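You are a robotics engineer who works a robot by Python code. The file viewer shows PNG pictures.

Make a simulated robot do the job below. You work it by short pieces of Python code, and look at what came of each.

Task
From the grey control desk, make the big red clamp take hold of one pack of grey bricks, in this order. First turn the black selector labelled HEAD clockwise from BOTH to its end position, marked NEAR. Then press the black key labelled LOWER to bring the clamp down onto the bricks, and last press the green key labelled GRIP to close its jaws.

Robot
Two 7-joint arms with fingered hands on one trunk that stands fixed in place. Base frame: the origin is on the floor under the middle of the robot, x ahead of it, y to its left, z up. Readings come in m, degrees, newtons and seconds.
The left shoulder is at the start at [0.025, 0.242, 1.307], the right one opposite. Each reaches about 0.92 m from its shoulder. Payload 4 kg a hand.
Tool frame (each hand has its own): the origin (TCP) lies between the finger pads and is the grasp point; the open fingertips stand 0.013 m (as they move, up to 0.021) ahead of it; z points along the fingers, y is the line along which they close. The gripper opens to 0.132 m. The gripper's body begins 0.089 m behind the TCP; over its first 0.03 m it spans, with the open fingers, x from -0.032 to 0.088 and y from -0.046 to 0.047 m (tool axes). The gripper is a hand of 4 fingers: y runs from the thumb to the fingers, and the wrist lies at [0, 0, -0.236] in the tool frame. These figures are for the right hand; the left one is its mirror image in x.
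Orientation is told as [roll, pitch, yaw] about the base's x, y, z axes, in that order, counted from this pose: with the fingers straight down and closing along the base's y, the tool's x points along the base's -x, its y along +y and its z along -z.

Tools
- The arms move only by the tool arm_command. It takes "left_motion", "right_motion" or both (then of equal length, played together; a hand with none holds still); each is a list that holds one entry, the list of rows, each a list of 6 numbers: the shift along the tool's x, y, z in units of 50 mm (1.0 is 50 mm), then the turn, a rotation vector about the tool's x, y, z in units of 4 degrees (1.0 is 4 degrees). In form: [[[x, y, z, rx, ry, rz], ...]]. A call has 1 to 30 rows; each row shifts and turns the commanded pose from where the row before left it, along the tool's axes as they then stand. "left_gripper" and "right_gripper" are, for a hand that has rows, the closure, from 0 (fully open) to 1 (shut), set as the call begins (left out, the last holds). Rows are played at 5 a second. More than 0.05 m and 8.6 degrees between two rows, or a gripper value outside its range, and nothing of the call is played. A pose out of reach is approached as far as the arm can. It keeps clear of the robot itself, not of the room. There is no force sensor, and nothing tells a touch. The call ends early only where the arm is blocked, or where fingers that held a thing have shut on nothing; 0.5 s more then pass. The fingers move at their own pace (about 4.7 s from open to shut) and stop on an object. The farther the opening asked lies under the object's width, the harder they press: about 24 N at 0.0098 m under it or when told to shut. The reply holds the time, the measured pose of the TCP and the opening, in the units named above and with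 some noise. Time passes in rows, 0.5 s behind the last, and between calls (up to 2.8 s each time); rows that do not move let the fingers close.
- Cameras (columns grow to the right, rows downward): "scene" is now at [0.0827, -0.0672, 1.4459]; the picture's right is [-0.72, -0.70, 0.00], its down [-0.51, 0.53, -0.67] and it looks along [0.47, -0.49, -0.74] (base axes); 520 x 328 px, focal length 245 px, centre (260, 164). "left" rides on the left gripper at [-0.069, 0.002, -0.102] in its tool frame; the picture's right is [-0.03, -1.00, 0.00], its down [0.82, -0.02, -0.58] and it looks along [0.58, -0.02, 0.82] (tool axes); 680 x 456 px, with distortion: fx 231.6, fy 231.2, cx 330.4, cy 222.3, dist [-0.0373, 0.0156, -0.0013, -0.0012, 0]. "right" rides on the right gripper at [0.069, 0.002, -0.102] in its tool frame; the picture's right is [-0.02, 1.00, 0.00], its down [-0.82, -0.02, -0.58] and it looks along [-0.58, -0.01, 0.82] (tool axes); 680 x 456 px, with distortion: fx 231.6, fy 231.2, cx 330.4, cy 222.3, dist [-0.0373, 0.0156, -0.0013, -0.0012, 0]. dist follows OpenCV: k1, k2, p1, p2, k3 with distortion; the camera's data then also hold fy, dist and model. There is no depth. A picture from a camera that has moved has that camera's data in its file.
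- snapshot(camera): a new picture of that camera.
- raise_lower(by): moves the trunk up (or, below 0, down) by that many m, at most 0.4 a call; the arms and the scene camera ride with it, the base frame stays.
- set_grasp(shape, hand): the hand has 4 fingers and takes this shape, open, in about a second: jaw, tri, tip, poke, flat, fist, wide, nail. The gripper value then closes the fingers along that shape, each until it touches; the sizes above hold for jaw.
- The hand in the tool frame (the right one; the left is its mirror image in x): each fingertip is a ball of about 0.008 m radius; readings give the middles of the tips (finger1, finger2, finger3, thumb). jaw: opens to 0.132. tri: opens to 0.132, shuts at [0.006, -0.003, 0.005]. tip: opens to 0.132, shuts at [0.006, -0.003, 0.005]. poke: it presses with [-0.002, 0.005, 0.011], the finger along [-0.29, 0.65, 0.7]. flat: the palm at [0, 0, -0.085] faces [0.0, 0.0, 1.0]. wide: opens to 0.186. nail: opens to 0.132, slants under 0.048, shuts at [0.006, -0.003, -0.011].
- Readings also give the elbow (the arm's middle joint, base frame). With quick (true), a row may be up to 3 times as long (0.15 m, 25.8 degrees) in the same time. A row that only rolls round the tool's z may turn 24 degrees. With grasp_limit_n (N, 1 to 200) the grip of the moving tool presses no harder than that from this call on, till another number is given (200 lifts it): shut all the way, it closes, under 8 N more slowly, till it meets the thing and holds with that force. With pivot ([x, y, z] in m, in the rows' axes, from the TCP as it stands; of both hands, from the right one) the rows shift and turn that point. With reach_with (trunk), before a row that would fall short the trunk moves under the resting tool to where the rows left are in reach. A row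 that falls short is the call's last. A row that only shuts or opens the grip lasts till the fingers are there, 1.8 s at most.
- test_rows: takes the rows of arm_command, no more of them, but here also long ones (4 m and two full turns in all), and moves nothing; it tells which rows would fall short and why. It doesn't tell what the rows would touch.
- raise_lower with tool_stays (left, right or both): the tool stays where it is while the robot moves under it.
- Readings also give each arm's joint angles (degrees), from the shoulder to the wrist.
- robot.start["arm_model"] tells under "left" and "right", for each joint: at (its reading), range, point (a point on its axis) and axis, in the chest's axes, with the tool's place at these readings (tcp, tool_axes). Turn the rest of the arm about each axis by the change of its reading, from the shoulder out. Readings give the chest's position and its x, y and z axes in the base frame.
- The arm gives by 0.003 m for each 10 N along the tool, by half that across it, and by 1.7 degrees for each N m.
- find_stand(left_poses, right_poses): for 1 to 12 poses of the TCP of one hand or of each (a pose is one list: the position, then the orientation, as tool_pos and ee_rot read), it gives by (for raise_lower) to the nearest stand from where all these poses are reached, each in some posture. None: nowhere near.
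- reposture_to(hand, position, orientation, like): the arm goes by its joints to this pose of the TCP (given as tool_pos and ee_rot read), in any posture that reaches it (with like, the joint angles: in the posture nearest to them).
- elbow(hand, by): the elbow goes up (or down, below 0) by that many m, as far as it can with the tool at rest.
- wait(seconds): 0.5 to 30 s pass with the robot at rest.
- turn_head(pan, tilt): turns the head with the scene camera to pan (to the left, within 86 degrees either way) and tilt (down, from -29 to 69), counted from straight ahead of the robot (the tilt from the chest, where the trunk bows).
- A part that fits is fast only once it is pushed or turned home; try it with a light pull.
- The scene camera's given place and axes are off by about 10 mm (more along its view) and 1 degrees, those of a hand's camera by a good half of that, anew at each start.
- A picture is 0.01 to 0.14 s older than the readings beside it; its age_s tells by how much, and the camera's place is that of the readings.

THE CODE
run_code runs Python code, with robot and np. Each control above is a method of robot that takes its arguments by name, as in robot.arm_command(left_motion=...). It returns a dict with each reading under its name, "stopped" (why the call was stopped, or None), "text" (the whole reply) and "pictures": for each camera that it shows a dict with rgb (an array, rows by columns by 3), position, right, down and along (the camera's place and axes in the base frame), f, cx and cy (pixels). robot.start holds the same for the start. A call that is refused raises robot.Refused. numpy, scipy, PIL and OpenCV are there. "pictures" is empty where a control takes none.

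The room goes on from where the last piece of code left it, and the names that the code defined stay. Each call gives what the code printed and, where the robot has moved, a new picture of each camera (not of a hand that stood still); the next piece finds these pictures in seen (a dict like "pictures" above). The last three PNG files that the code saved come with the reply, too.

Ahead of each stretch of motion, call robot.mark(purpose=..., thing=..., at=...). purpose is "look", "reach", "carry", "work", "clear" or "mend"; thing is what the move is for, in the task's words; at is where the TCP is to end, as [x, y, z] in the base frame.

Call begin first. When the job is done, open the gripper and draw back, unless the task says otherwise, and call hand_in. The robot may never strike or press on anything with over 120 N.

Request:
begin()

```text
The code runs in /workdir/runs/start0.
clock: 0.0
left_tool_pos: [0.3988, -0.0032, 1.2723]
left_ee_rot: [0.0, 0.0, -0.1]
left_finger_gap: 0.1318
left_shape: jaw
left_fingertips: [[-0.0179, 0.0747, 0.0051], [0.0184, 0.0735, 0.0047], [0.018, -0.0744, 0.0052], [-0.0174, -0.074, 0.0053]]
left_joint angles: [109.4, 15.8, -77.8, 98.5, -69.4, 103.7, -2.9]
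left_elbow: [0.3515, 0.3104, 1.423]
right_tool_pos: [0.4308, -0.4976, 1.2208]
right_ee_rot: [0.0, 0.0, -0.1]
right_finger_gap: 0.1317
right_shape: jaw
right_fingertips: [[0.0178, 0.0737, 0.0059], [-0.0172, 0.074, 0.0052], [-0.0172, -0.0735, 0.005], [0.0177, -0.074, 0.0053]]
right_joint angles: [-13.0, 126.0, 7.8, 95.8, -55.7, 78.9, 99.5]
right_elbow: [0.1082, -0.5241, 1.5049]
trunk travel left (down, up): [-0.533, 0.222]
chest position: [0.0052, -0.0002, 1.3056]
chest axes: [[0.9998, -0.0004, -0.0191], [0.0004, 1.0, 0.0001], [0.0191, -0.0001, 0.9998]]
head pan, tilt: [-45.9, 47.5]
at 0 s; pictures: scene, right, left
```

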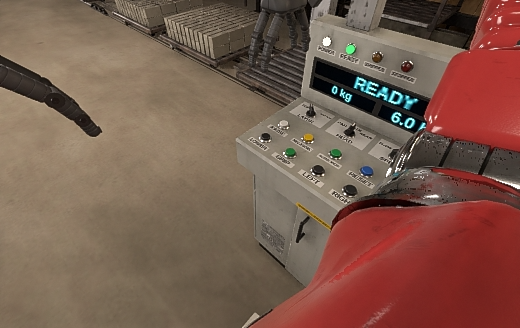

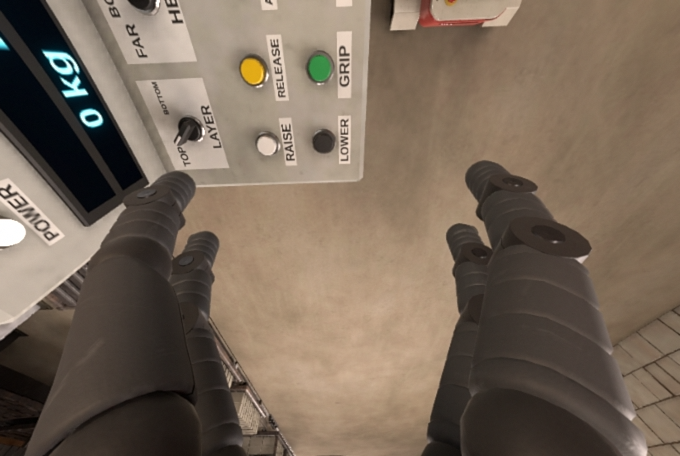

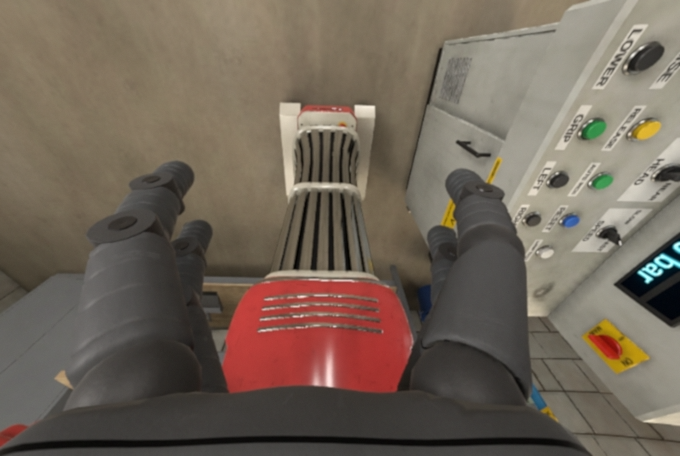

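```python
import cv2, json
from PIL import Image
s=robot.start
print(s.keys())
for k,v in s['pictures'].items():
    print(k,{a:b for a,b in v.items() if a!='rgb'})
print(s['arm_model'])
def up(im,name,box=None,k=3):
    if box: im=im[box[1]:box[3],box[0]:box[2]]
    Image.fromarray(cv2.resize(np.array(im,dtype=np.uint8),None,fx=k,fy=k,interpolation=cv2.INTER_CUBIC)).save(name)
P0=s['pictures']
up(P0['scene']['rgb'],'a.png',(220,0,460,240),5)
up(P0['right']['rgb'],'b.png',(60,0,400,220),4)
up(P0['left']['rgb'],'c.png',(480,0,680,300),4)
```

```text
dict_keys(['stopped', 'text', 'clock', 'left_tool_pos', 'left_ee_rot', 'left_finger_gap', 'left_shape', 'left_fingertips', 'left_joint angles', 'left_elbow', 'right_tool_pos', 'right_ee_rot', 'right_finger_gap', 'right_shape', 'right_fingertips', 'right_joint angles', 'right_elbow', 'trunk travel left (down, up)', 'chest position', 'chest axes', 'head pan, tilt', 'pictures', 'arm_model'])
scene {'position': array([ 0.0827, -0.0672,  1.4459]), 'right': array([-7.188e-01, -6.952e-01,  5.000e-04]), 'down': array([-0.5135,  0.5304, -0.6746]), 'along': array([ 0.4687, -0.4851, -0.7382]), 'f': 244.6, 'cx': 260.0, 'cy': 164.0, 'age_s': 0.033}
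right {'position': array([ 0.3601, -0.4962,  1.3241]), 'right': array([2.750e-02, 9.996e-01, 3.000e-04]), 'down': array([ 0.8153, -0.0227,  0.5786]), 'along': array([ 0.5784, -0.0156, -0.8157]), 'f': 231.6, 'cx': 330.4, 'cy': 222.3, 'fy': 231.2, 'dist': array([-0.0373,  0.0156, -0.0013, -0.0012,  0.    ]), 'model': 'radial', 'age_s': 0.03}
left {'position': array([ 0.4674, -0.002 ,  1.3754]), 'right': array([ 0.0234, -0.9997,  0.    ]), 'down': array([-0.8154, -0.019 ,  0.5786]), 'along': array([-0.5784, -0.0135, -0.8157]), 'f': 231.6, 'cx': 330.4, 'cy': 222.3, 'fy': 231.2, 'dist': array([-0.0373,  0.0156, -0.0013, -0.0012,  0.    ]), 'model': 'radial', 'age_s': 0.029}
{'left': {'at': [109.41, 15.84, -77.82, 98.53, -69.39, 103.66, -2.94], 'range': [[-66.0, 170.0], [-23.0, 147.0], [-147.0, 147.0], [2.0, 144.0], [-164.0, 164.0], [-115.0, 115.0], [-172.0, 172.0]], 'point': [[0.019, 0.1705, 0.0015], [0.019, 0.2425, 0.0015], [0.1152, 0.2714, 0.0355], [0.3454, 0.31, 0.1237], [0.3785, 0.2126, 0.1595], [0.3884, -0.0028, 0.2122], [0.3895, -0.0028, 0.1572]], 'axis': [[0.0, -1.0, 0.0001], [-0.3331, 0.0, 0.9429], [-0.9071, -0.2729, -0.3204], [0.3799, -0.2031, -0.9025], [-0.0447, 0.9704, -0.2372], [0.9985, 0.0506, 0.019], [-0.019, 0.0001, 0.9998]], 'slides': [False, False, False, False, False, False, False], 'tcp': [0.3929, -0.0028, -0.0241], 'tool_axes': [[-0.9998, 0.0007, -0.019], [0.0007, 1.0, -0.0001], [0.019, -0.0001, -0.9998]]}, 'right': {'at': [-13.04, 125.99, 7.77, 95.82, -55.69, 78.9, 99.51], 'range': [[-66.0, 170.0], [-23.0, 147.0], [-147.0, 147.0], [2.0, 144.0], [-164.0, 164.0], [-115.0, 115.0], [-172.0, 172.0]], 'point': [[0.019, -0.1704, 0.0015], [0.019, -0.2423, 0.0015], [0.033, -0.3281, 0.0623], [0.0963, -0.526, 0.2004], [0.2049, -0.5337, 0.1995], [0.4205, -0.4979, 0.1609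], [0.4216, -0.498, 0.1059]], 'axis': [[0.0, -1.0, 0.0001], [-0.9744, 0.0, 0.2249], [0.1322, -0.8091, 0.5726], [0.0485, 0.5823, 0.8115], [0.9715, 0.1611, -0.1737], [-0.1642, 0.9864, -0.0034], [0.0194, -0.0002, -0.9998]], 'slides': [False, False, False, False, False, False, False], 'tcp': [0.4251, -0.498, -0.0754], 'tool_axes': [[-0.9998, 0.001, -0.0194], [0.001, 1.0, -0.0002], [0.0194, -0.0002, -0.9998]]}}
at 0 s; pictures: a.png, b.png, c.png
```

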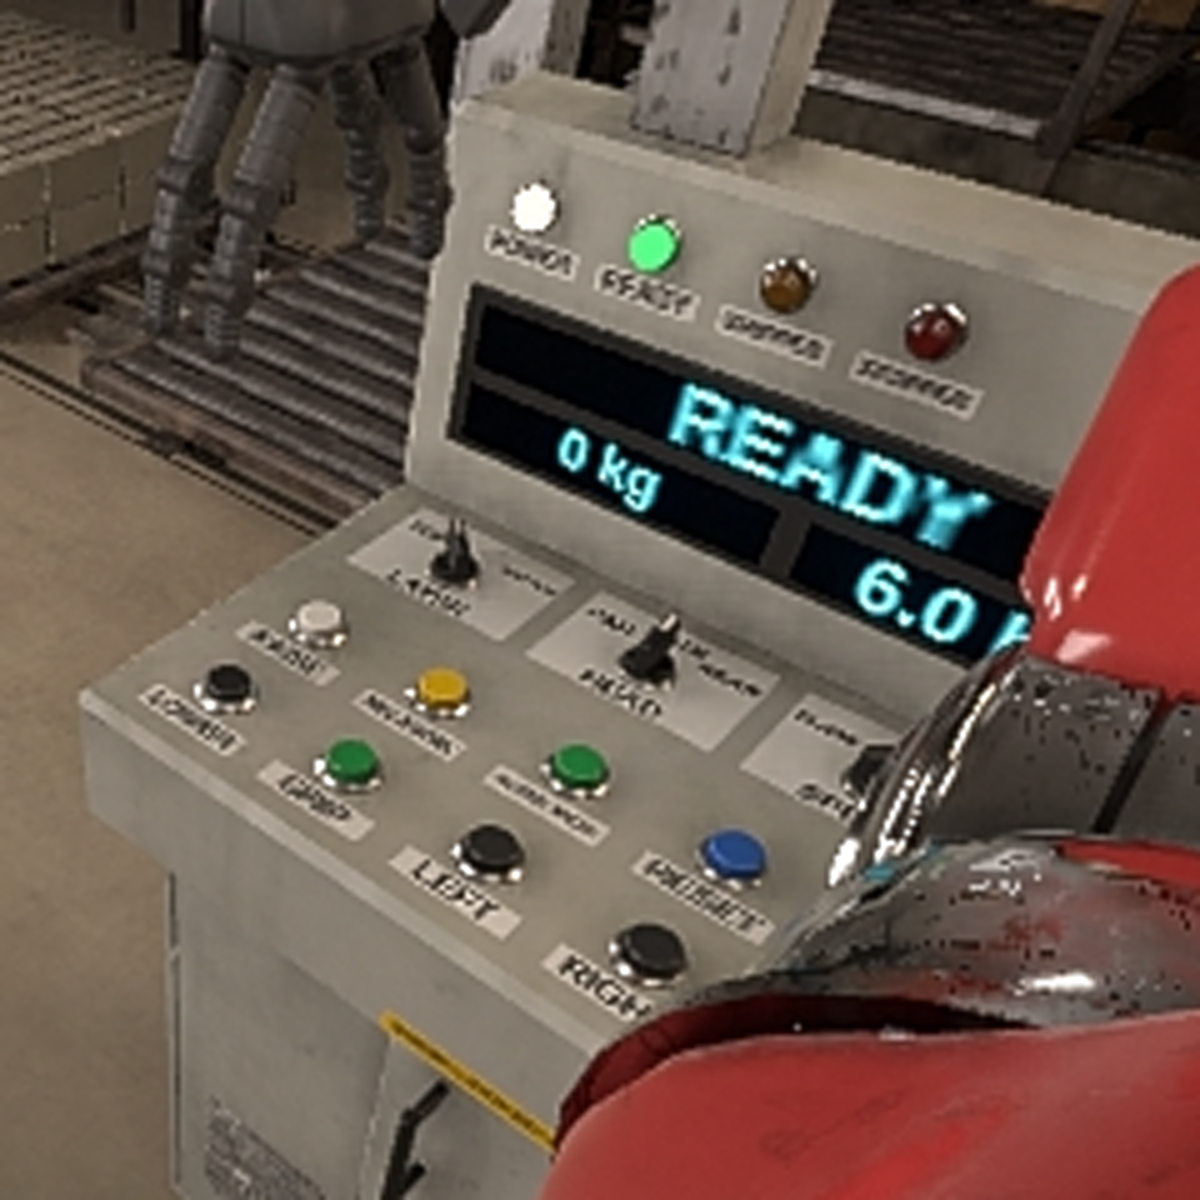

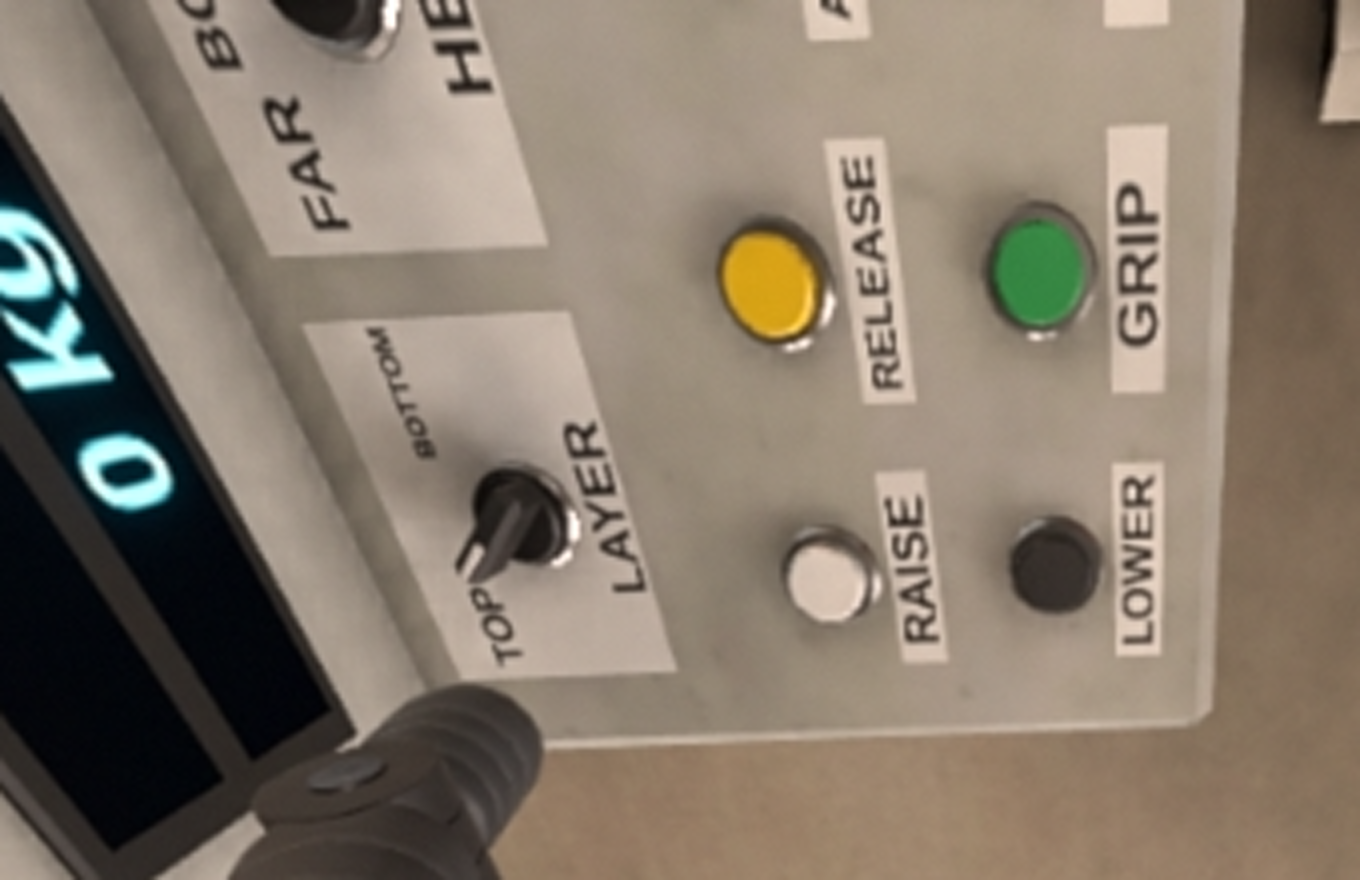

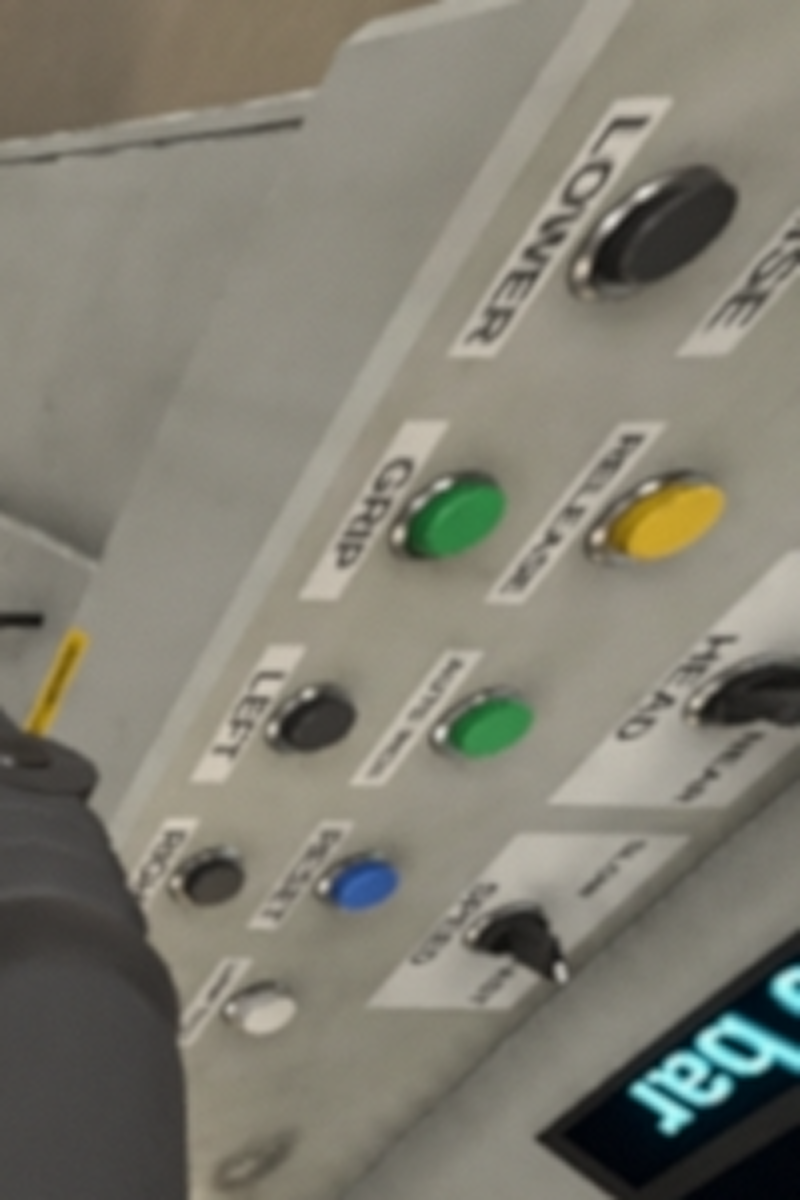

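```python
from scipy.spatial.transform import Rotation as Rot
from scipy.optimize import least_squares
np.set_printoptions(precision=4,suppress=True)
def ray(c,px):
    K=np.array([[c['f'],0,c['cx']],[0,c.get('fy',c['f']),c['cy']],[0,0,1]])
    d=np.array(c.get('dist',np.zeros(5)),float)
    n=cv2.undistortPointsIter(np.array([[px]],float),K,d,None,None,(3,100,1e-9))[0,0] if hasattr(cv2,'undistortPointsIter') else cv2.undistortPoints(np.array([[px]],float),K,d)[0,0]
    v=n[0]*np.array(c['right'])+n[1]*np.array(c['down'])+np.array(c['along'])
    return np.array(c['position']),v/np.linalg.norm(v)
def proj(c,p):
    q=np.array(p)-c['position']; q=np.array([q@c['right'],q@c['down'],q@c['along']])
    K=np.array([[c['f'],0,c['cx']],[0,c.get('fy',c['f']),c['cy']],[0,0,1]])
    return cv2.projectPoints(q[None],np.zeros(3),np.zeros(3),K,np.array(c.get('dist',np.zeros(5)),float))[0][0,0]
def tri(obs):
    A=np.zeros((3,3));b=np.zeros(3)
    for c,px in obs:
        o,v=ray(c,px);M=np.eye(3)-np.outer(v,v);A+=M;b+=M@o
    p=np.linalg.solve(A,b)
    return p,[np.round(proj(c,p)-px,1) for c,px in obs]
def un(px,box,k): return np.array([box[0]+(px[0]+.5)/k-.5,box[1]+(px[1]+.5)/k-.5])
S=lambda *p:(P0['scene'],un(p,(220,0),5))
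Rr=lambda *p:(P0['right'],un(p,(60,0),4))
L=lambda *p:(P0['left'],un(p,(480,0),4))
OBS={'LOWER':[S(228,682),Rr(1054,568),L(680,225)],
'GRIP':[S(352,760),Rr(1038,272),L(460,518)],
'RELEASE':[S(443,686),Rr(768,285),L(670,520)],
'RAISE':[S(320,616),Rr(826,582)],
'AUTO':[S(580,764),L(492,728)],
'LEFT':[S(492,846),L(322,720)],
'RESET':[S(734,852),L(365,885)],
'RIGHT':[S(652,950),L(213,881)],
'hl_bl':[S(527,657),Rr(547,245),L(795,551)],
'hl_br':[S(712,752),L(549,803)],
'hl_tl':[S(598,591),Rr(272,255)],
'hl_tr':[S(782,679),L(722,808)],
'll_bl':[S(345,562),Rr(677,670)],
'll_br':[S(503,641),Rr(569,311)],
'll_tr':[S(577,579),Rr(303,323)],
'corner':[S(82,694),Rr(1205,718)],
}
PT={}
for k,o in OBS.items():
    p,e=tri(o);PT[k]=p;print(k,p,e)
```

```text
LOWER [ 0.4806 -0.5093  0.9245] [array([1.4, 0.9]), array([1.5, 3.4]), array([0.3, 0.7])]
GRIP [ 0.3749 -0.5083  0.9258] [array([2.1, 1.4]), array([3.1, 5.1]), array([2.6, 0. ])]
RELEASE [ 0.3756 -0.6044  0.9256] [array([2.7, 0.8]), array([5.1, 4.8]), array([ 3.7, -0.9])]
RAISE [ 0.4835 -0.6067  0.9234] [array([1.8, 0.3]), array([2.4, 3.1])]
AUTO [ 0.2753 -0.5826  0.9401] [array([-0.3,  1. ]), array([2.2, 0.1])]
LEFT [ 0.2763 -0.496   0.9362] [array([-0.5,  1.4]), array([2.6, 0.2])]
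RESET [ 0.1767 -0.5771  0.944 ] [array([-0.5,  1.4]), array([2.3, 0.4])]
RIGHT [ 0.1752 -0.4898  0.9403] [array([-0.7,  1.7]), array([2.5, 0.4])]
hl_bl [ 0.3601 -0.683   0.9157] [array([ 3.1, -0.2]), array([7.1, 4.1]), array([ 3.2, -1.5])]
hl_br [ 0.2274 -0.6553  0.9328] [array([-0.2,  0.6]), array([1.3, 0.1])]
hl_tl [ 0.3632 -0.7776  0.9221] [array([ 3.6, -1.3]), array([11.1,  6.7])]
hl_tr [ 0.2273 -0.743   0.9361] [array([-0.1,  0.5]), array([1.2, 0.1])]
ll_bl [ 0.53   -0.693   0.9005] [array([1.7, 0.3]), array([2.5, 2.6])]
ll_br [ 0.3819 -0.6835  0.9174] [array([ 2.7, -0.4]), array([5.7, 4.9])]
ll_tr [ 0.3834 -0.7811  0.9191] [array([ 3.2, -1. ]), array([9.1, 5.5])]
corner [ 0.5514 -0.4423  0.9161] [array([0.4, 0.2]), array([0.4, 0.7])]
at 0 s; pictures: none, as the robot has not moved
```

```python
R0=np.diag([-1.,1,-1])
def Rtool(e): return Rot.from_euler('xyz',e,degrees=True).as_matrix()@R0
def eul(R): return Rot.from_matrix(R@R0.T).as_euler('xyz',degrees=True)
def tips(r,h): return np.array(r[h+'_tool_pos'])+np.array(r[h+'_fingertips'])@Rtool(r[h+'_ee_rot']).T
def draw(c,pts,name,box=None,k=3,rad=None):
    im=np.array(c['rgb'],dtype=np.uint8)
    box=box or (0,0,im.shape[1],im.shape[0])
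    im=cv2.resize(im[box[1]:box[3],box[0]:box[2]],None,fx=k,fy=k,interpolation=cv2.INTER_CUBIC)
    for p in pts:
        u=proj(c,p);q=((u-np.array(box[:2])+.5)*k-.5)
        q=tuple(int(round(x)) for x in q)
        cv2.circle(im,q,2,(255,0,0),-1)
        if rad: cv2.circle(im,q,int(rad*c['f']/((p-c['position'])@c['along'])*k),(255,255,0),1)
    Image.fromarray(im).save(name)
draw(P0['scene'],list(tips(s,'right'))+list(tips(s,'left')),'a.png',(40,0,340,160),5,0.008)
draw(P0['right'],tips(s,'right'),'b.png',(100,130,560,300),3,0.008)
draw(P0['left'],tips(s,'left'),'c.png',(100,130,560,300),3,0.008)
```

```text
at 0 s; pictures: a.png, b.png, c.png
```

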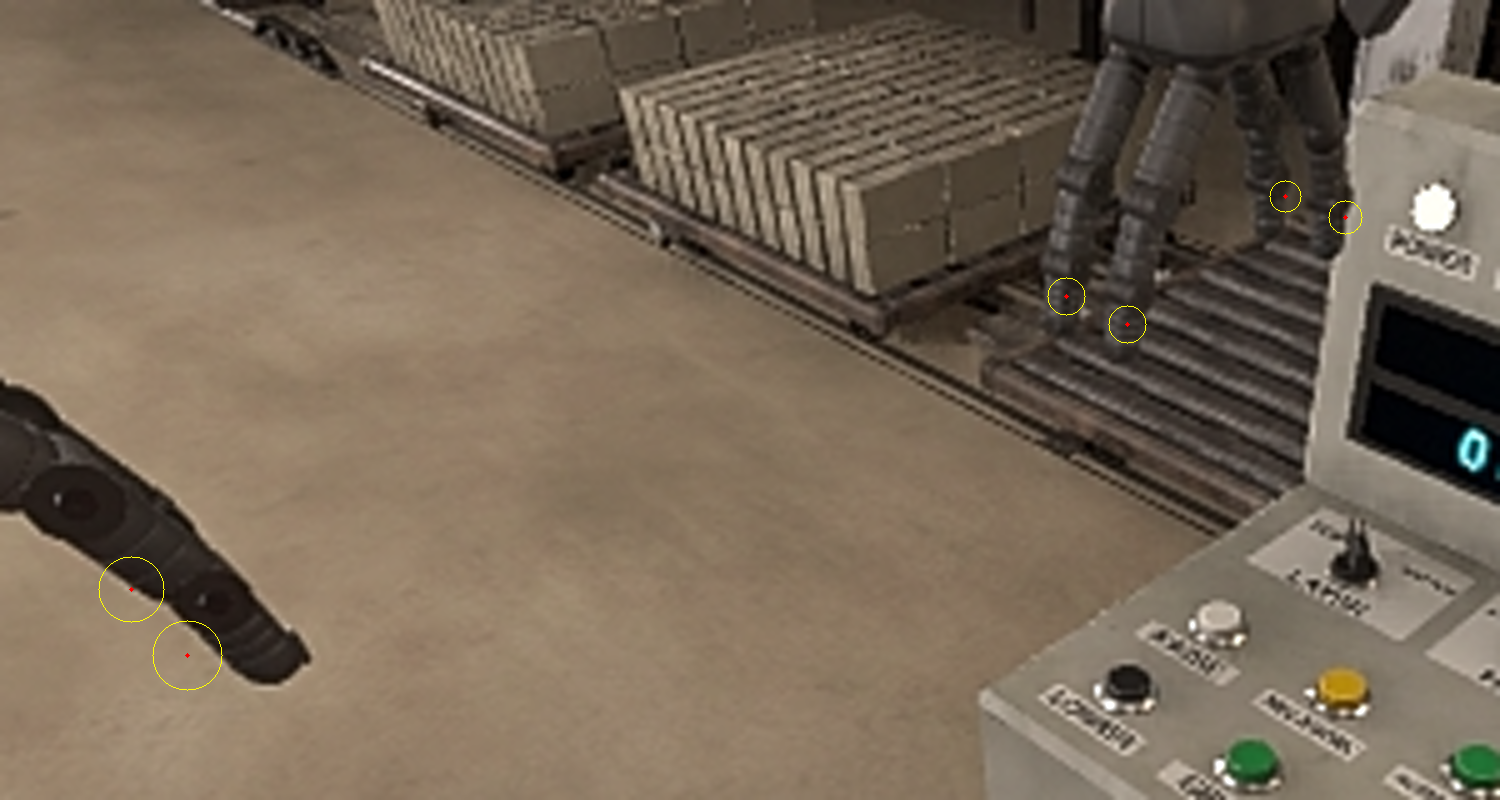

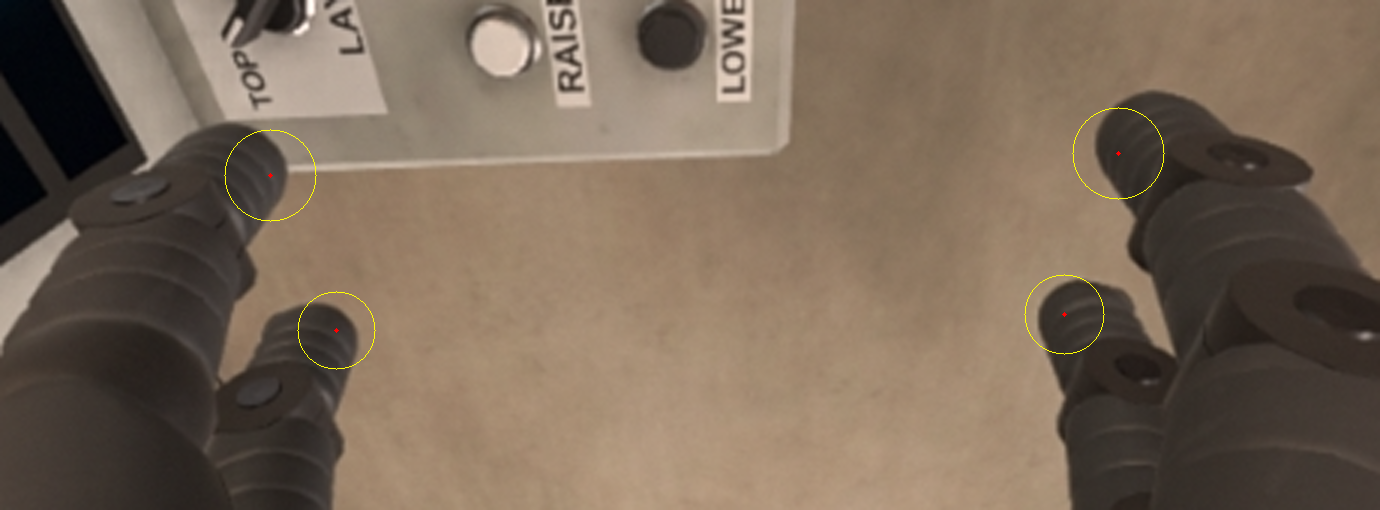

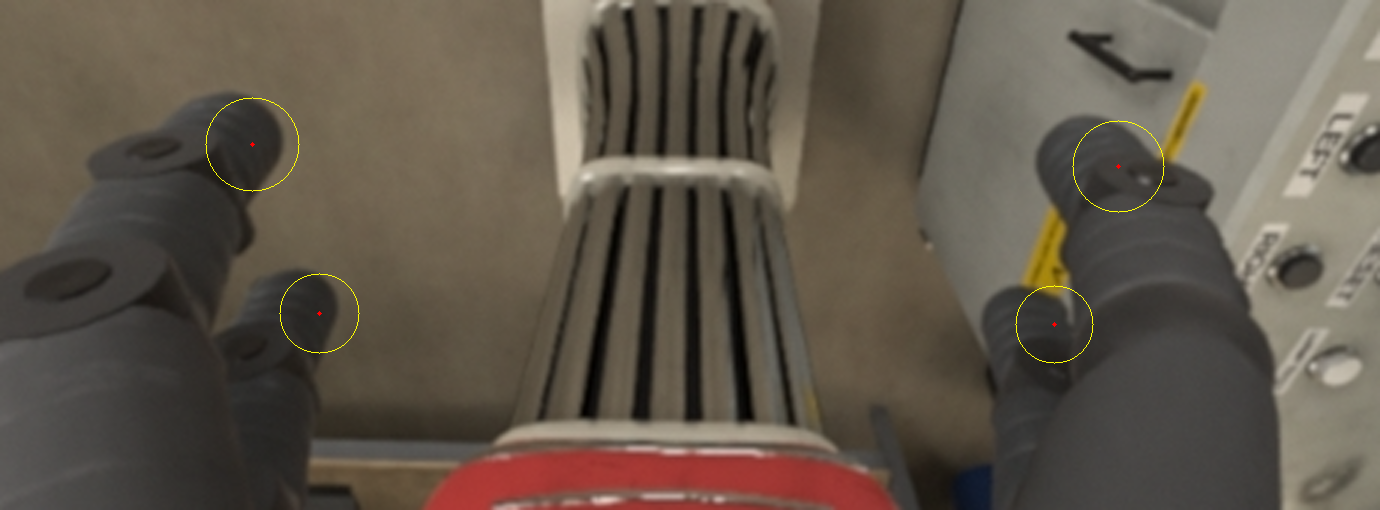

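```python
def adj(c,d):
    # d: position offset and rotvec in the camera's own axes
    M=np.array([c['right'],c['down'],c['along']]).T
    U,_,Vt=np.linalg.svd(M);M=U@Vt
    c2=dict(c);c2['position']=np.array(c['position'])+M@d[:3]
    M2=M@Rot.from_rotvec(d[3:]).as_matrix()
    c2['right'],c2['down'],c2['along']=M2.T
    return c2
for k in P0: P0[k]['name']=k
tr=tips(s,'right');tl=tips(s,'left')
for t in tr: print('r',proj(P0['scene'],t),proj(P0['right'],t))
for t in tl: print('l',t,proj(P0['scene'],t),proj(P0['left'],t))
KN=[]
def near(c,T,px):
    i=np.argmin([np.linalg.norm(proj(c,t)-px) for t in T]);return T[i]
for p in [(240,170),(320,340),(1143,138),(1078,320)]:
    px=un(p,(100,130),3);KN.append((P0['right'],near(P0['right'],tr,px),px,2.5))
for p in [(235,140),(298,308),(1083,162),(1020,325)]:
    px=un(p,(100,130),3);KN.append((P0['left'],near(P0['left'],tl,px),px,2.5))
for p,q in [((1062,318),(1066,296)),((1122,342),(1127,324)),((1268,224),(1285,196)),((1326,245),(1345,217))]:
    KN.append((P0['scene'],near(P0['scene'],tr,un(q,(40,0),5)),un(p,(40,0),5),1.0))
KN.append((P0['scene'],near(P0['scene'],tl,un((188,655),(40,0),5)),un((268,652),(40,0),5),1.5))
names=['scene','right','left']
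def BA(OBS,KN):
    keys=list(OBS)
    x0=np.concatenate([np.zeros(18)]+[tri(OBS[k])[0] for k in keys])
    sig=np.concatenate([[.01,.01,.015]+[np.radians(1)]*3]+[[.005]*3+[np.radians(.6)]*3]*2)
    def f(x):
        D={n:x[6*i:6*i+6] for i,n in enumerate(names)}
        r=[x[:18]/sig]
        for j,k in enumerate(keys):
            p=x[18+3*j:21+3*j]
            for c,px in OBS[k]: r.append((proj(adj(c,D[c['name']]),p)-px)/0.5)
        for c,p,px,sg in KN: r.append((proj(adj(c,D[c['name']]),p)-px)/sg)
        return np.concatenate(r)
    sol=least_squares(f,x0,x_scale=0.01,loss='soft_l1',f_scale=2)
    x=sol.x;cov=np.linalg.inv(sol.jac.T@sol.jac);sd=np.sqrt(np.diag(cov))
    D={n:x[6*i:6*i+6] for i,n in enumerate(names)}
    for n in names: print(n,D[n][:3],np.degrees(D[n][3:]))
    PT={}
    for j,k in enumerate(keys):
        p=x[18+3*j:21+3*j];PT[k]=p
        print(k,p,sd[18+3*j:21+3*j],[np.round(proj(adj(c,D[c['name']]),p)-px,1).tolist() for c,px in OBS[k]])
    print([ (c['name'],np.round(proj(adj(c,D[c['name']]),p)-px,1).tolist()) for c,p,px,sg in KN])
    return D,PT
D,PT=BA(OBS,KN)
```

```text
r [265.0689  64.3671] [472.2319 180.6768]
r [252.8667  58.7092] [454.4109 234.3538]
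r [296.6527  38.843 ] [211.5487 239.5473]
r [308.5823  43.0274] [189.534  187.9262]
l [0.4168 0.0715 1.2672] [-112.1866  188.9016] [183.6457 177.513 ]
l [0.3805 0.0703 1.2676] [-110.5311  212.1952] [205.894  234.0529]
l [ 0.3807 -0.0776  1.2671] [ 76.9449 130.5042] [451.0436 237.7767]
l [ 0.4161 -0.0772  1.267 ] [ 65.8226 117.4295] [472.1801 184.9732]
scene [-0.0028  0.0071 -0.0295] [0.3733 0.5097 0.1153]
right [ 0.0009 -0.0012  0.0067] [-0.5646 -0.2248  0.6042]
left [ 0.0043 -0.0008 -0.0022] [-0.6903  0.2898 -0.2743]
LOWER [ 0.4809 -0.511   0.9287] [0.0027 0.0023 0.0031] [[0.0, 0.1], [-0.2, 1.3], [-0.1, 0.5]]
GRIP [ 0.3749 -0.5103  0.9281] [0.0024 0.0022 0.003 ] [[-0.0, 0.2], [0.0, -0.1], [0.1, -0.1]]
RELEASE [ 0.3748 -0.6063  0.9281] [0.0025 0.0029 0.0037] [[-0.0, 0.5], [0.0, -0.1], [0.2, -0.1]]
RAISE [ 0.4797 -0.6054  0.9321] [0.0033 0.0032 0.0049] [[0.2, 0.0], [0.0, 0.1]]
AUTO [ 0.2694 -0.6045  0.9297] [0.0026 0.0042 0.0046] [[-0.1, 0.3], [0.1, 0.1]]
LEFT [ 0.2708 -0.5115  0.9275] [0.0025 0.0034 0.0043] [[-0.1, 0.2], [0.1, 0.0]]
RESET [ 0.1655 -0.6032  0.9308] [0.0027 0.0045 0.005 ] [[-0.0, 0.0], [0.0, 0.0]]
RIGHT [ 0.1646 -0.5092  0.9286] [0.0027 0.0038 0.0048] [[0.1, -0.2], [-0.1, -0.0]]
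hl_bl [ 0.3594 -0.6846  0.9198] [0.0027 0.0041 0.0045] [[-0.2, -0.6], [-0.0, -0.3], [-0.1, -0.4]]
hl_br [ 0.2189 -0.6857  0.9197] [0.0028 0.0051 0.0052] [[0.1, -0.2], [-0.1, -0.0]]
hl_tl [ 0.3589 -0.7817  0.9228] [0.003  0.0065 0.0061] [[0.7, -0.2], [0.1, 0.1]]
hl_tr [ 0.2182 -0.7813  0.9214] [0.0029 0.0062 0.0055] [[-0.0, 0.0], [0.0, 0.0]]
ll_bl [ 0.5216 -0.6865  0.9158] [0.0044 0.005  0.0064] [[0.1, 0.0], [0.0, 0.0]]
ll_br [ 0.3797 -0.6839  0.9202] [0.0028 0.0043 0.0052] [[-0.4, 0.0], [-0.1, -0.1]]
ll_tr [ 0.3793 -0.7826  0.922 ] [0.0031 0.0066 0.0062] [[0.1, -0.0], [0.0, 0.0]]
corner [ 0.5545 -0.4441  0.917 ] [0.0035 0.0024 0.0042] [[-0.4, -0.2], [-0.1, -0.2]]
[('right', [0.6, 1.3]), ('right', [-0.7, -1.6]), ('right', [-0.8, 1.0]), ('right', [1.4, -2.9]), ('left', [-1.6, -0.2]), ('left', [0.4, -0.6]), ('left', [-0.0, 1.3]), ('left', [1.1, -1.4]), ('scene', [0.1, -0.1]), ('scene', [-0.3, 0.5]), ('scene', [0.2, -0.3]), ('scene', [-0.1, -0.4]), ('scene', [0.5, -0.2])]
at 0 s; pictures: none, as the robot has not moved
```

```python
C={n:adj(P0[n],D[n]) for n in names}
def onz(c,px,z):
    o,v=ray(c,px);return o+v*(z-o[2])/v[2]
up(P0['scene']['rgb'],'a.png',(285,90,405,160),12)
up(P0['right']['rgb'],'b.png',(150,95,230,175),12)
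up(P0['left']['rgb'],'c.png',(580,140,680,260),10)
for nm,o in {'disp_bl':[('scene',un((447,437),(220,0),5)),('right',un((355,735),(60,0),4))],
 'disp_tl':[('scene',un((474,284),(220,0),5)),('right',np.array([86.,226]))],
 'power':[('scene',un((533,208),(220,0),5)),('right',np.array([8.,232]))],
 'layer_tip':[('scene',un((457,527),(220,0),5)),('right',un((468,562),(60,0),4))],
 }.items():
    print(nm,tri([(C[n],p) for n,p in o]))
print('foot',onz(C['scene'],un((407,484),(220,0),5),0.92))
print('head base',onz(C['scene'],un((648,668),(220,0),5),0.924))
print('layer base',onz(C['scene'],un((455,570),(220,0),5),0.924),onz(C['right'],un((526,516),(60,0),4),0.924))
o,v=ray(C['scene'],un((458,108),(220,0),5));print('top corner',o+v*(0.555-o[0])/v[0])
```

```text
disp_bl (array([ 0.5211, -0.8018,  0.9732]), [array([ 0., -0.]), array([0.1, 0. ])])
disp_tl (array([ 0.5228, -0.8072,  1.0889]), [array([ 0.1, -0. ]), array([0.4, 0.1])])
power (array([ 0.4806, -0.7912,  1.1548]), [array([-0.2,  0.2]), array([-1.7, -0. ])])
layer_tip (array([ 0.4608, -0.739 ,  0.9501]), [array([ 0.4, -0. ]), array([0.8, 0.6])])
foot [ 0.5502 -0.8006  0.92  ]
head base [ 0.2888 -0.7251  0.924 ]
layer base [ 0.4498 -0.7259  0.924 ] [ 0.4496 -0.7254  0.924 ]
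top corner [ 0.555  -0.8035  1.1948]
at 0 s; pictures: a.png, b.png, c.png
```

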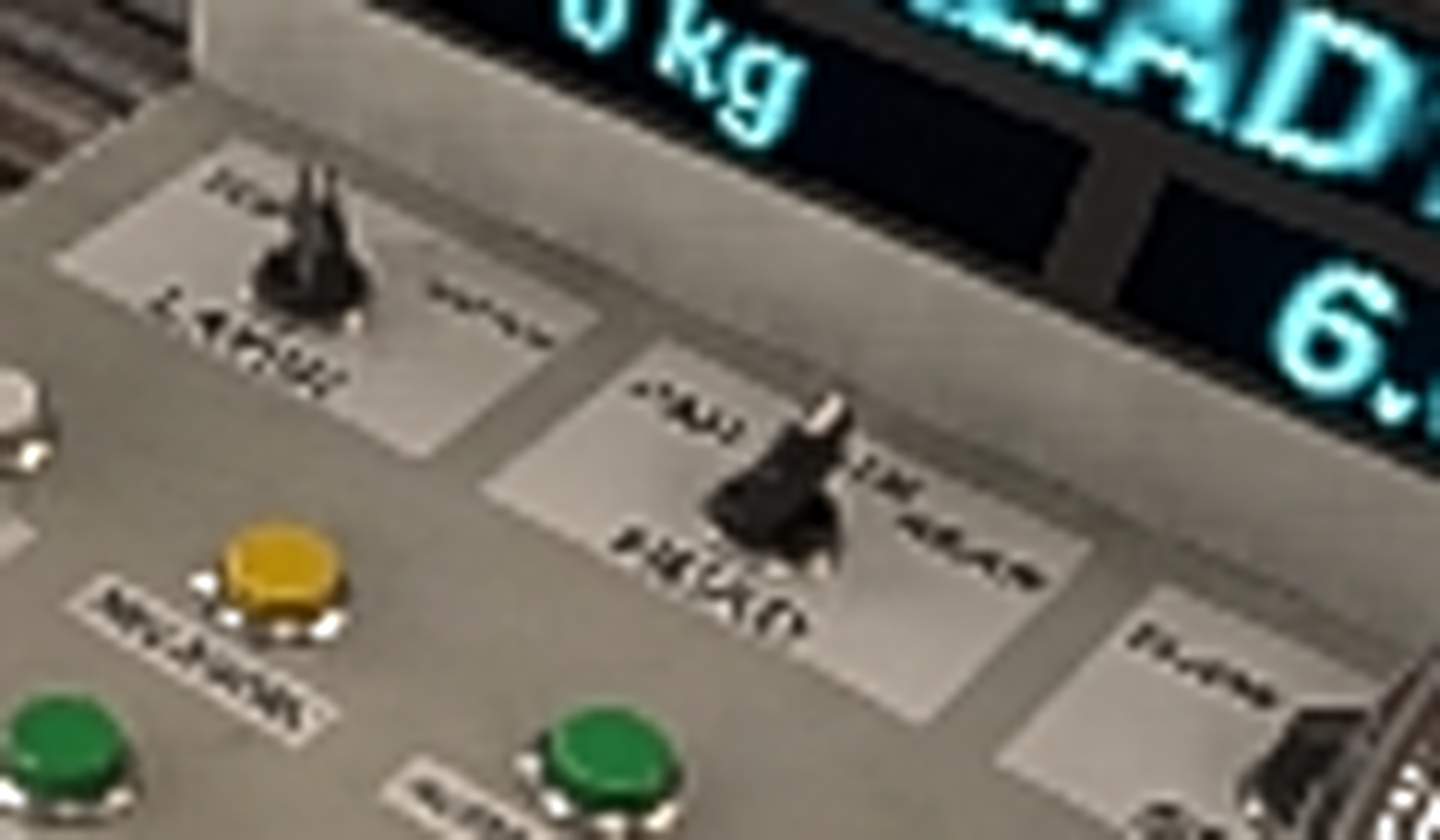

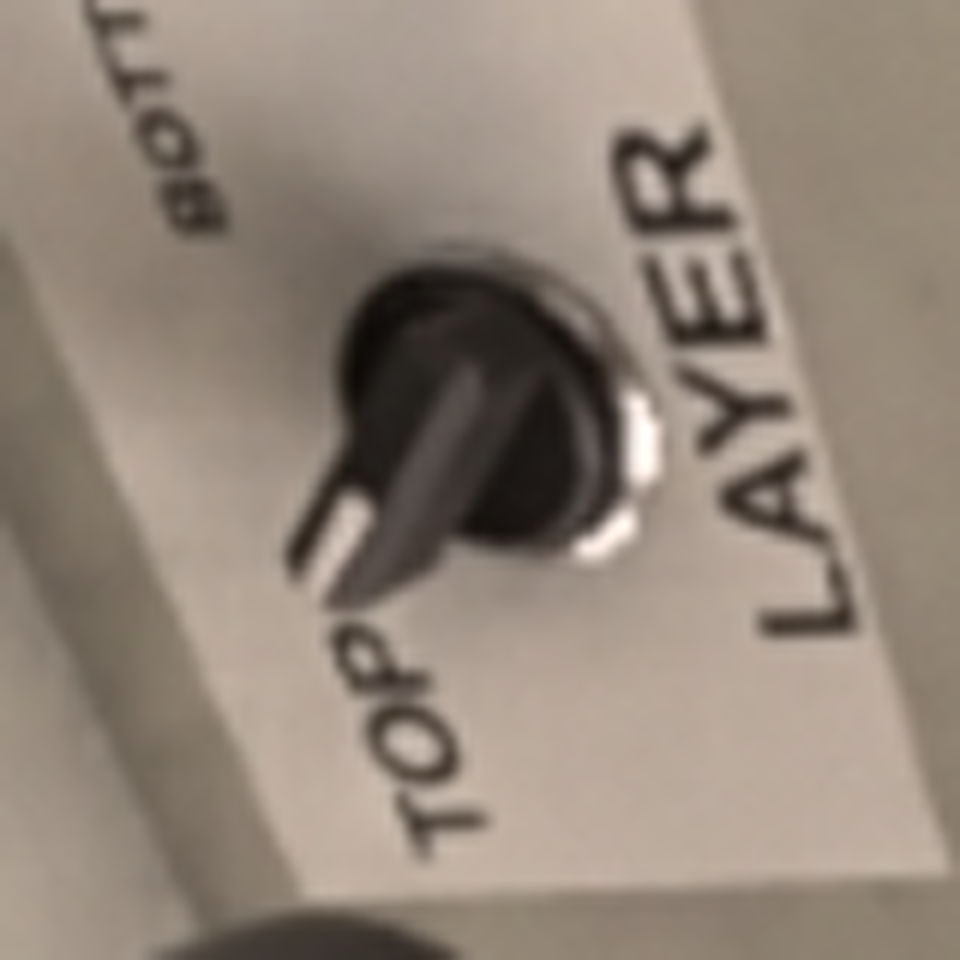

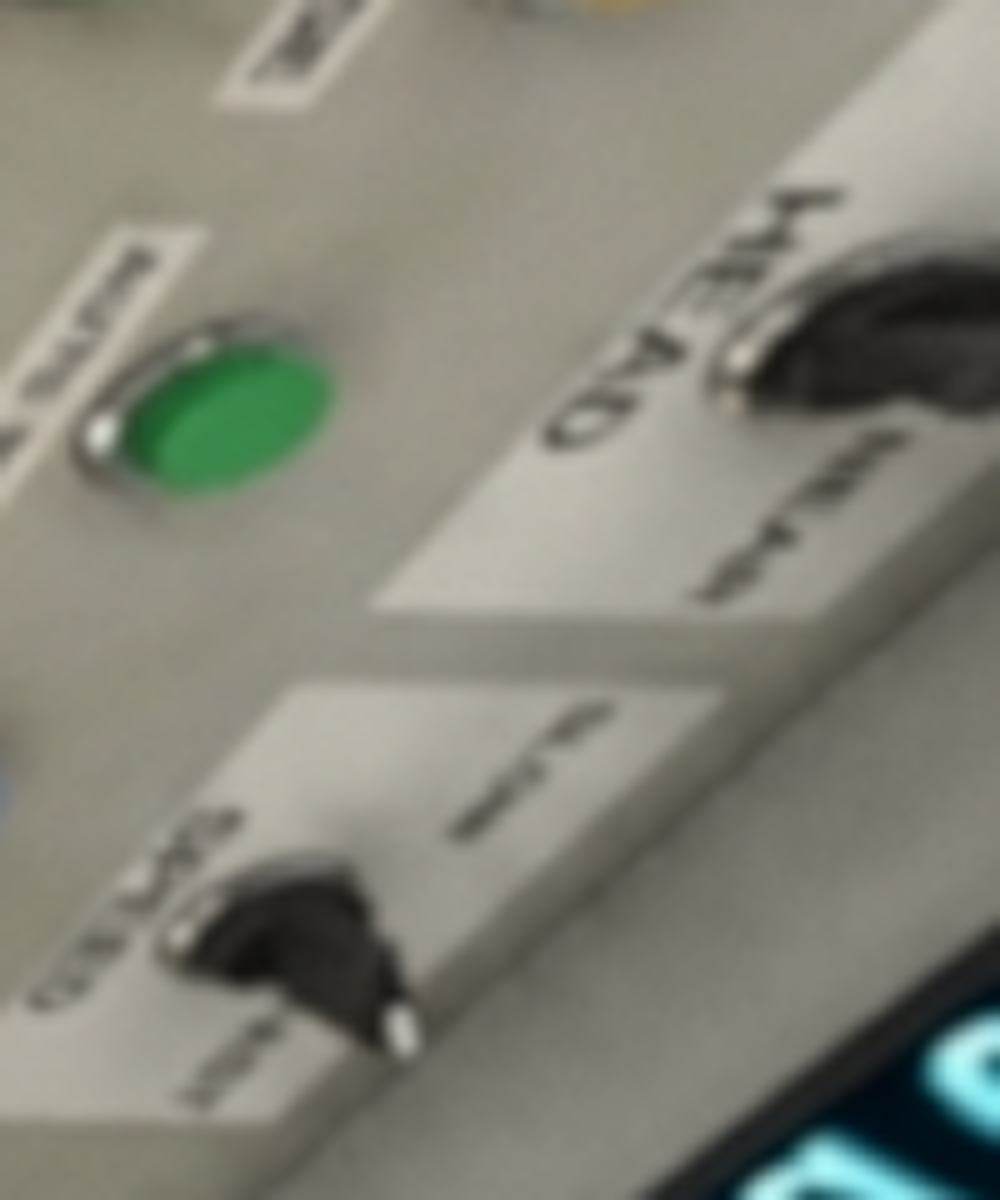

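```python
from scipy.spatial.transform import Slerp
Rz=lambda a:Rot.from_euler('z',a,degrees=True).as_matrix()
Rx=lambda a:Rot.from_euler('x',a,degrees=True).as_matrix()
Ry=lambda a:Rot.from_euler('y',a,degrees=True).as_matrix()
def rows_from(p,R,poses):
    rows=[]
    for q,Q in poses:
        rows.append(list(R.T@(np.array(q)-p)/0.05)+list(np.degrees(Rot.from_matrix(R.T@Q).as_rotvec())/4))
        p,R=np.array(q),Q
    return [[float(x) for x in r] for r in rows]
def line(p,R,q,Q,n,ease=True):
    sl=Slerp([0,1],Rot.from_matrix([R,Q]));out=[]
    for i in range(1,n+1):
        t=i/n
        if ease: t=0.5*t+0.5*(3*t*t-2*t**3)
        t=min(t,1)
        out.append((np.array(p)+(np.array(q)-p)*t,sl(t).as_matrix()))
    return out
SEL=np.array([0.289,-0.7255,0.946])
p0=np.array(s['right_tool_pos']);Rs=Rtool(s['right_ee_rot'])
Rg=Rx(-8)@Rz(-90)@R0
pre=SEL-Rg[:,2]*0.07
poses=line(p0,Rs,pre,Rg,15)+line(pre,Rg,SEL,Rg,4)+[(SEL,Rz(-a)@Rg) for a in np.linspace(7.5,60,8)]
r=robot.test_rows(right_motion=[rows_from(p0,Rs,poses)]);print(r['text'])
am=s['arm_model']['right']
def fk(q,st=s):
    T=np.eye(4);pts=[]
    for i in range(7):
        a=np.array(am['axis'][i]);a/=np.linalg.norm(a);pt=np.array(am['point'][i])
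        pts.append(T[:3,:3]@pt+T[:3,3])
        M=np.eye(4);M[:3,:3]=Rot.from_rotvec(a*np.radians(q[i]-am['at'][i])).as_matrix();M[:3,3]=pt-M[:3,:3]@pt
        T=T@M
    Cx=np.array(st['chest axes']).T;cp=np.array(st['chest position'])
    return cp+Cx@(T[:3,:3]@am['tcp']+T[:3,3]),Cx@T[:3,:3]@np.array(am['tool_axes']).T,[cp+Cx@x for x in pts]
print(fk(am['at'])[:2])
def ik(p,R,q0,st=s):
    lo,hi=np.array(am['range']).T
    def f(q):
        a,A,_=fk(q,st);return np.concatenate([(a-p)*1000,np.degrees(Rot.from_matrix(A.T@R).as_rotvec())*5,(q-q0)*0.02])
    sol=least_squares(f,np.clip(q0,lo+.01,hi-.01),bounds=(lo,hi));return sol.x,np.linalg.norm(sol.fun[:6])
q=np.array(am['at'])
for p,R in poses:
    q,e=ik(p,R,q);print(np.round(q),round(e,1),fk(q)[2][3])
```

```text
every row is in reach
right fingertips at the last pose, as now bent (base frame): [[0.34, -0.781, 0.94], [0.309, -0.799, 0.945], [0.235, -0.671, 0.945], [0.266, -0.653, 0.94]]
(array([ 0.4286, -0.4984,  1.222 ]), array([[-1.    ,  0.0014,  0.0003],
       [ 0.0014,  1.    , -0.0001],
       [-0.0003, -0.0001, -1.    ]]))
[-12. 125.   6.  96. -57.  78. 103.] 0.0 [ 0.1014 -0.5294  1.501 ]
[-10. 124.   3.  98. -58.  76. 106.] 0.0 [ 0.0938 -0.5338  1.4972]
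[ -8. 123.  -1.  99. -59.  75. 111.] 0.0 [ 0.0852 -0.5384  1.4931]
[ -6. 123.  -6. 100. -61.  72. 116.] 0.0 [ 0.0764 -0.5424  1.4894]
[ -3. 122. -11. 100. -62.  70. 121.] 0.0 [ 0.0681 -0.5455  1.4864]
[ -1. 122. -16. 101. -63.  67. 126.] 0.0 [ 0.0611 -0.5477  1.4843]
[  0. 122. -21. 101. -64.  64. 132.] 0.0 [ 0.0559 -0.5491  1.4827]
[  1. 122. -25. 101. -65.  61. 137.] 0.0 [ 0.0527 -0.5504  1.4811]
[  1. 122. -29. 100. -65.  58. 142.] 0.0 [ 0.0513 -0.5518  1.4788]
[  1. 121. -33.  99. -65.  55. 147.] 0.0 [ 0.0514 -0.5536  1.4755]
[ -0. 121. -35.  98. -65.  52. 152.] 0.0 [ 0.0525 -0.5558  1.4713]
[ -1. 120. -38.  96. -65.  50. 156.] 0.0 [ 0.0541 -0.5582  1.4662]
[ -2. 119. -39.  95. -65.  48. 160.] 0.0 [ 0.0558 -0.5608  1.4608]
[ -3. 118. -41.  93. -65.  47. 163.] 0.0 [ 0.0574 -0.5631  1.4554]
[ -3. 118. -41.  92. -64.  46. 165.] 0.0 [ 0.0586 -0.5651  1.4507]
[ -5. 116. -41.  91. -66.  45. 166.] 0.0 [ 0.0615 -0.569   1.4409]
[ -7. 114. -40.  90. -67.  44. 167.] 0.0 [ 0.065  -0.5745  1.4256]
[ -9. 111. -38.  88. -69.  44. 167.] 0.0 [ 0.0674 -0.5797  1.4088]
[-11. 109. -36.  87. -71.  44. 168.] 0.0 [ 0.0684 -0.5831  1.3964]
[-20. 113. -33.  86. -63.  40. 172.] 0.0 [ 0.0928 -0.5748  1.411 ]
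[-31. 119. -32.  85. -49.  35. 172.] 0.0 [ 0.1296 -0.5592  1.4274]
[-37. 124. -33.  84. -37.  32. 172.] 0.0 [ 0.1563 -0.5465  1.4336]
[-42. 127. -34.  83. -26.  32. 172.] 0.0 [ 0.1785 -0.5352  1.4353]
[-46. 130. -35.  82. -15.  32. 172.] 0.0 [ 0.1983 -0.5244  1.4342]
[-50. 133. -37.  81.  -4.  33. 172.] 0.0 [ 0.217  -0.5136  1.4306]
[-54. 136. -39.  80.   7.  35. 172.] 0.0 [ 0.2354 -0.5023  1.4246]
[-58. 139. -42.  79.  18.  38. 172.] 0.0 [ 0.2543 -0.4899  1.4155]
at 0 s; pictures: scene
```

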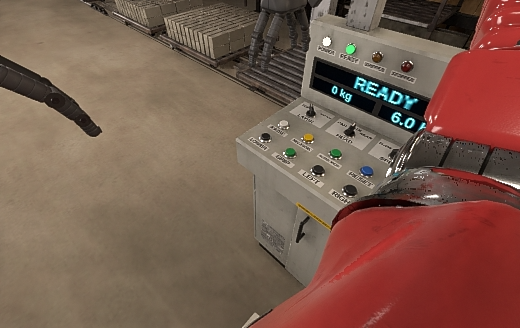

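```python
cen=np.array([0.4497,-0.7256,0])
for nm,px,zs in [('tipA',(285,560),[.95]),('tipB',(333,605),[.95]),('rear top',(475,365),[.95,.945,.94]),('rear low',(545,378),[.93,.926]),('tip low',(440,565),[.93,.926]),('mark0',(358,495),[.95]),('mark1',(310,585),[.95]),('disc r',(618,450),[.924]),('disc top',(440,265),[.928]),('disc bot',(530,552),[.928]),('disc l',(338,370),[.93]),('ring r',(660,440),[.92]),('ring t',(460,243),[.92])]:
    for z in zs:
        p=onz(C['right'],un(px,(150,95),12),z)-cen
        print(nm,z,p,'along,across',round((p[0]-p[1])*.7071,4),round((p[0]+p[1])*.7071,4))
print(onz(C['scene'],un((830,410),(285,90),12),0.95))
```

```text
tipA 0.95 [ 0.0116 -0.0204  0.95  ] along,across 0.0226 -0.0062
tipB 0.95 [ 0.0177 -0.0165  0.95  ] along,across 0.0242 0.0009
rear top 0.95 [-0.0112  0.0144  0.95  ] along,across -0.0181 0.0022
rear top 0.945 [-0.0102  0.0114  0.945 ] along,across -0.0153 0.0009
rear top 0.94 [-0.0091  0.0085  0.94  ] along,across -0.0125 -0.0005
rear low 0.93 [-0.005   0.0114  0.93  ] along,across -0.0116 0.0045
rear low 0.926 [-0.0042  0.0091  0.926 ] along,across -0.0094 0.0035
tip low 0.93 [ 0.0187 -0.0126  0.93  ] along,across 0.0221 0.0043
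tip low 0.926 [ 0.0197 -0.0151  0.926 ] along,across 0.0246 0.0033
mark0 0.95 [ 0.0039 -0.0072  0.95  ] along,across 0.0079 -0.0024
mark1 0.95 [ 0.015  -0.0185  0.95  ] along,across 0.0237 -0.0024
disc r 0.924 [0.006  0.0146 0.924 ] along,across -0.006 0.0146
disc top 0.928 [-0.0192  0.0017  0.928 ] along,across -0.0148 -0.0124
disc bot 0.928 [ 0.018  -0.0005  0.928 ] along,across 0.0131 0.0124
disc l 0.93 [-0.0073 -0.016   0.93  ] along,across 0.0062 -0.0165
ring r 0.92 [0.0059 0.0187 0.92  ] along,across -0.0091 0.0174
ring t 0.92 [-0.0204  0.0008  0.92  ] along,across -0.015 -0.0138
[ 0.2924 -0.7475  0.95  ]
at 0 s; pictures: none, as the robot has not moved
```

```python
SEL=np.array([0.289,-0.729,0.946])
pre=SEL-Rg[:,2]*0.055
robot.mark(purpose="reach",thing="black selector labelled HEAD",at=SEL.tolist())
cur=[p0.copy(),Rs.copy()]
def go(poses,**kw):
    rows=rows_from(cur[0],cur[1],poses)
    r=robot.arm_command(right_motion=[rows],**kw)
    cur[0],cur[1]=np.array(poses[-1][0]),poses[-1][1]
    print('stopped',r['stopped'],'| aim',cur[0],eul(cur[1]))
    for k in ['clock','right_tool_pos','right_ee_rot','right_finger_gap','right_fingertips','right_joint angles','right_elbow','chest position']: print(k,r[k])
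    return r
r1=go(line(p0,Rs,pre,Rg,16),right_gripper=0.66)
```

```text
stopped None | aim [ 0.289  -0.7213  1.0005] [  0.  -8. -90.]
clock 4.3
right_tool_pos [0.288, -0.7224, 1.0023]
right_ee_rot [0.2, -8.1, -89.9]
right_finger_gap 0.0445
right_fingertips [[0.0179, 0.0303, 0.0048], [-0.0181, 0.0297, 0.0045], [-0.0173, -0.0307, 0.0052], [0.0181, -0.0295, 0.0052]]
right_joint angles [-2.1, 115.2, -42.1, 90.8, -67.2, 46.7, 165.8]
right_elbow [0.0522, -0.5697, 1.4384]
chest position [0.0051, -0.0001, 1.3056]
at 4 s; pictures: scene, right
```

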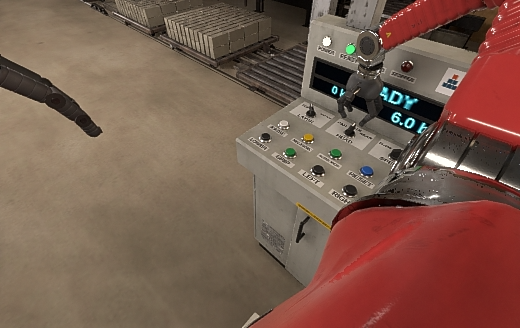

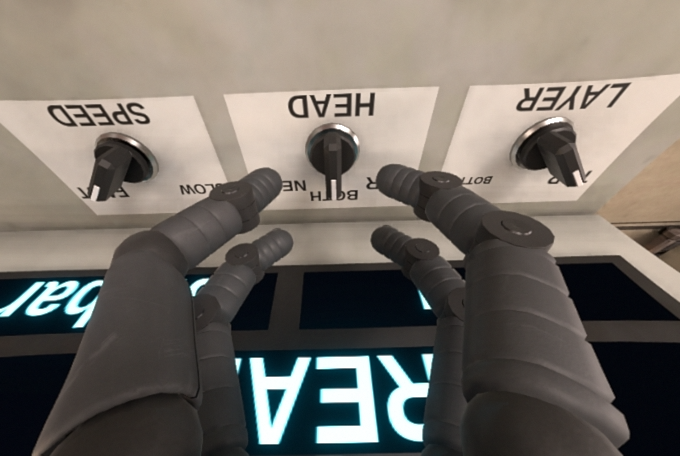

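```python
P1={k:dict(v,name=k) for k,v in seen.items()}
up(P1['right']['rgb'],'a.png',(210,70,490,270),5)
up(P1['right']['rgb'],'b.png',(480,60,680,220),6)
draw(adj(P1['scene'],D['scene']),tips(r1,'right'),'c.png',(300,20,420,160),8,0.008)
```

```text
at 4 s; pictures: a.png, b.png, c.png
```

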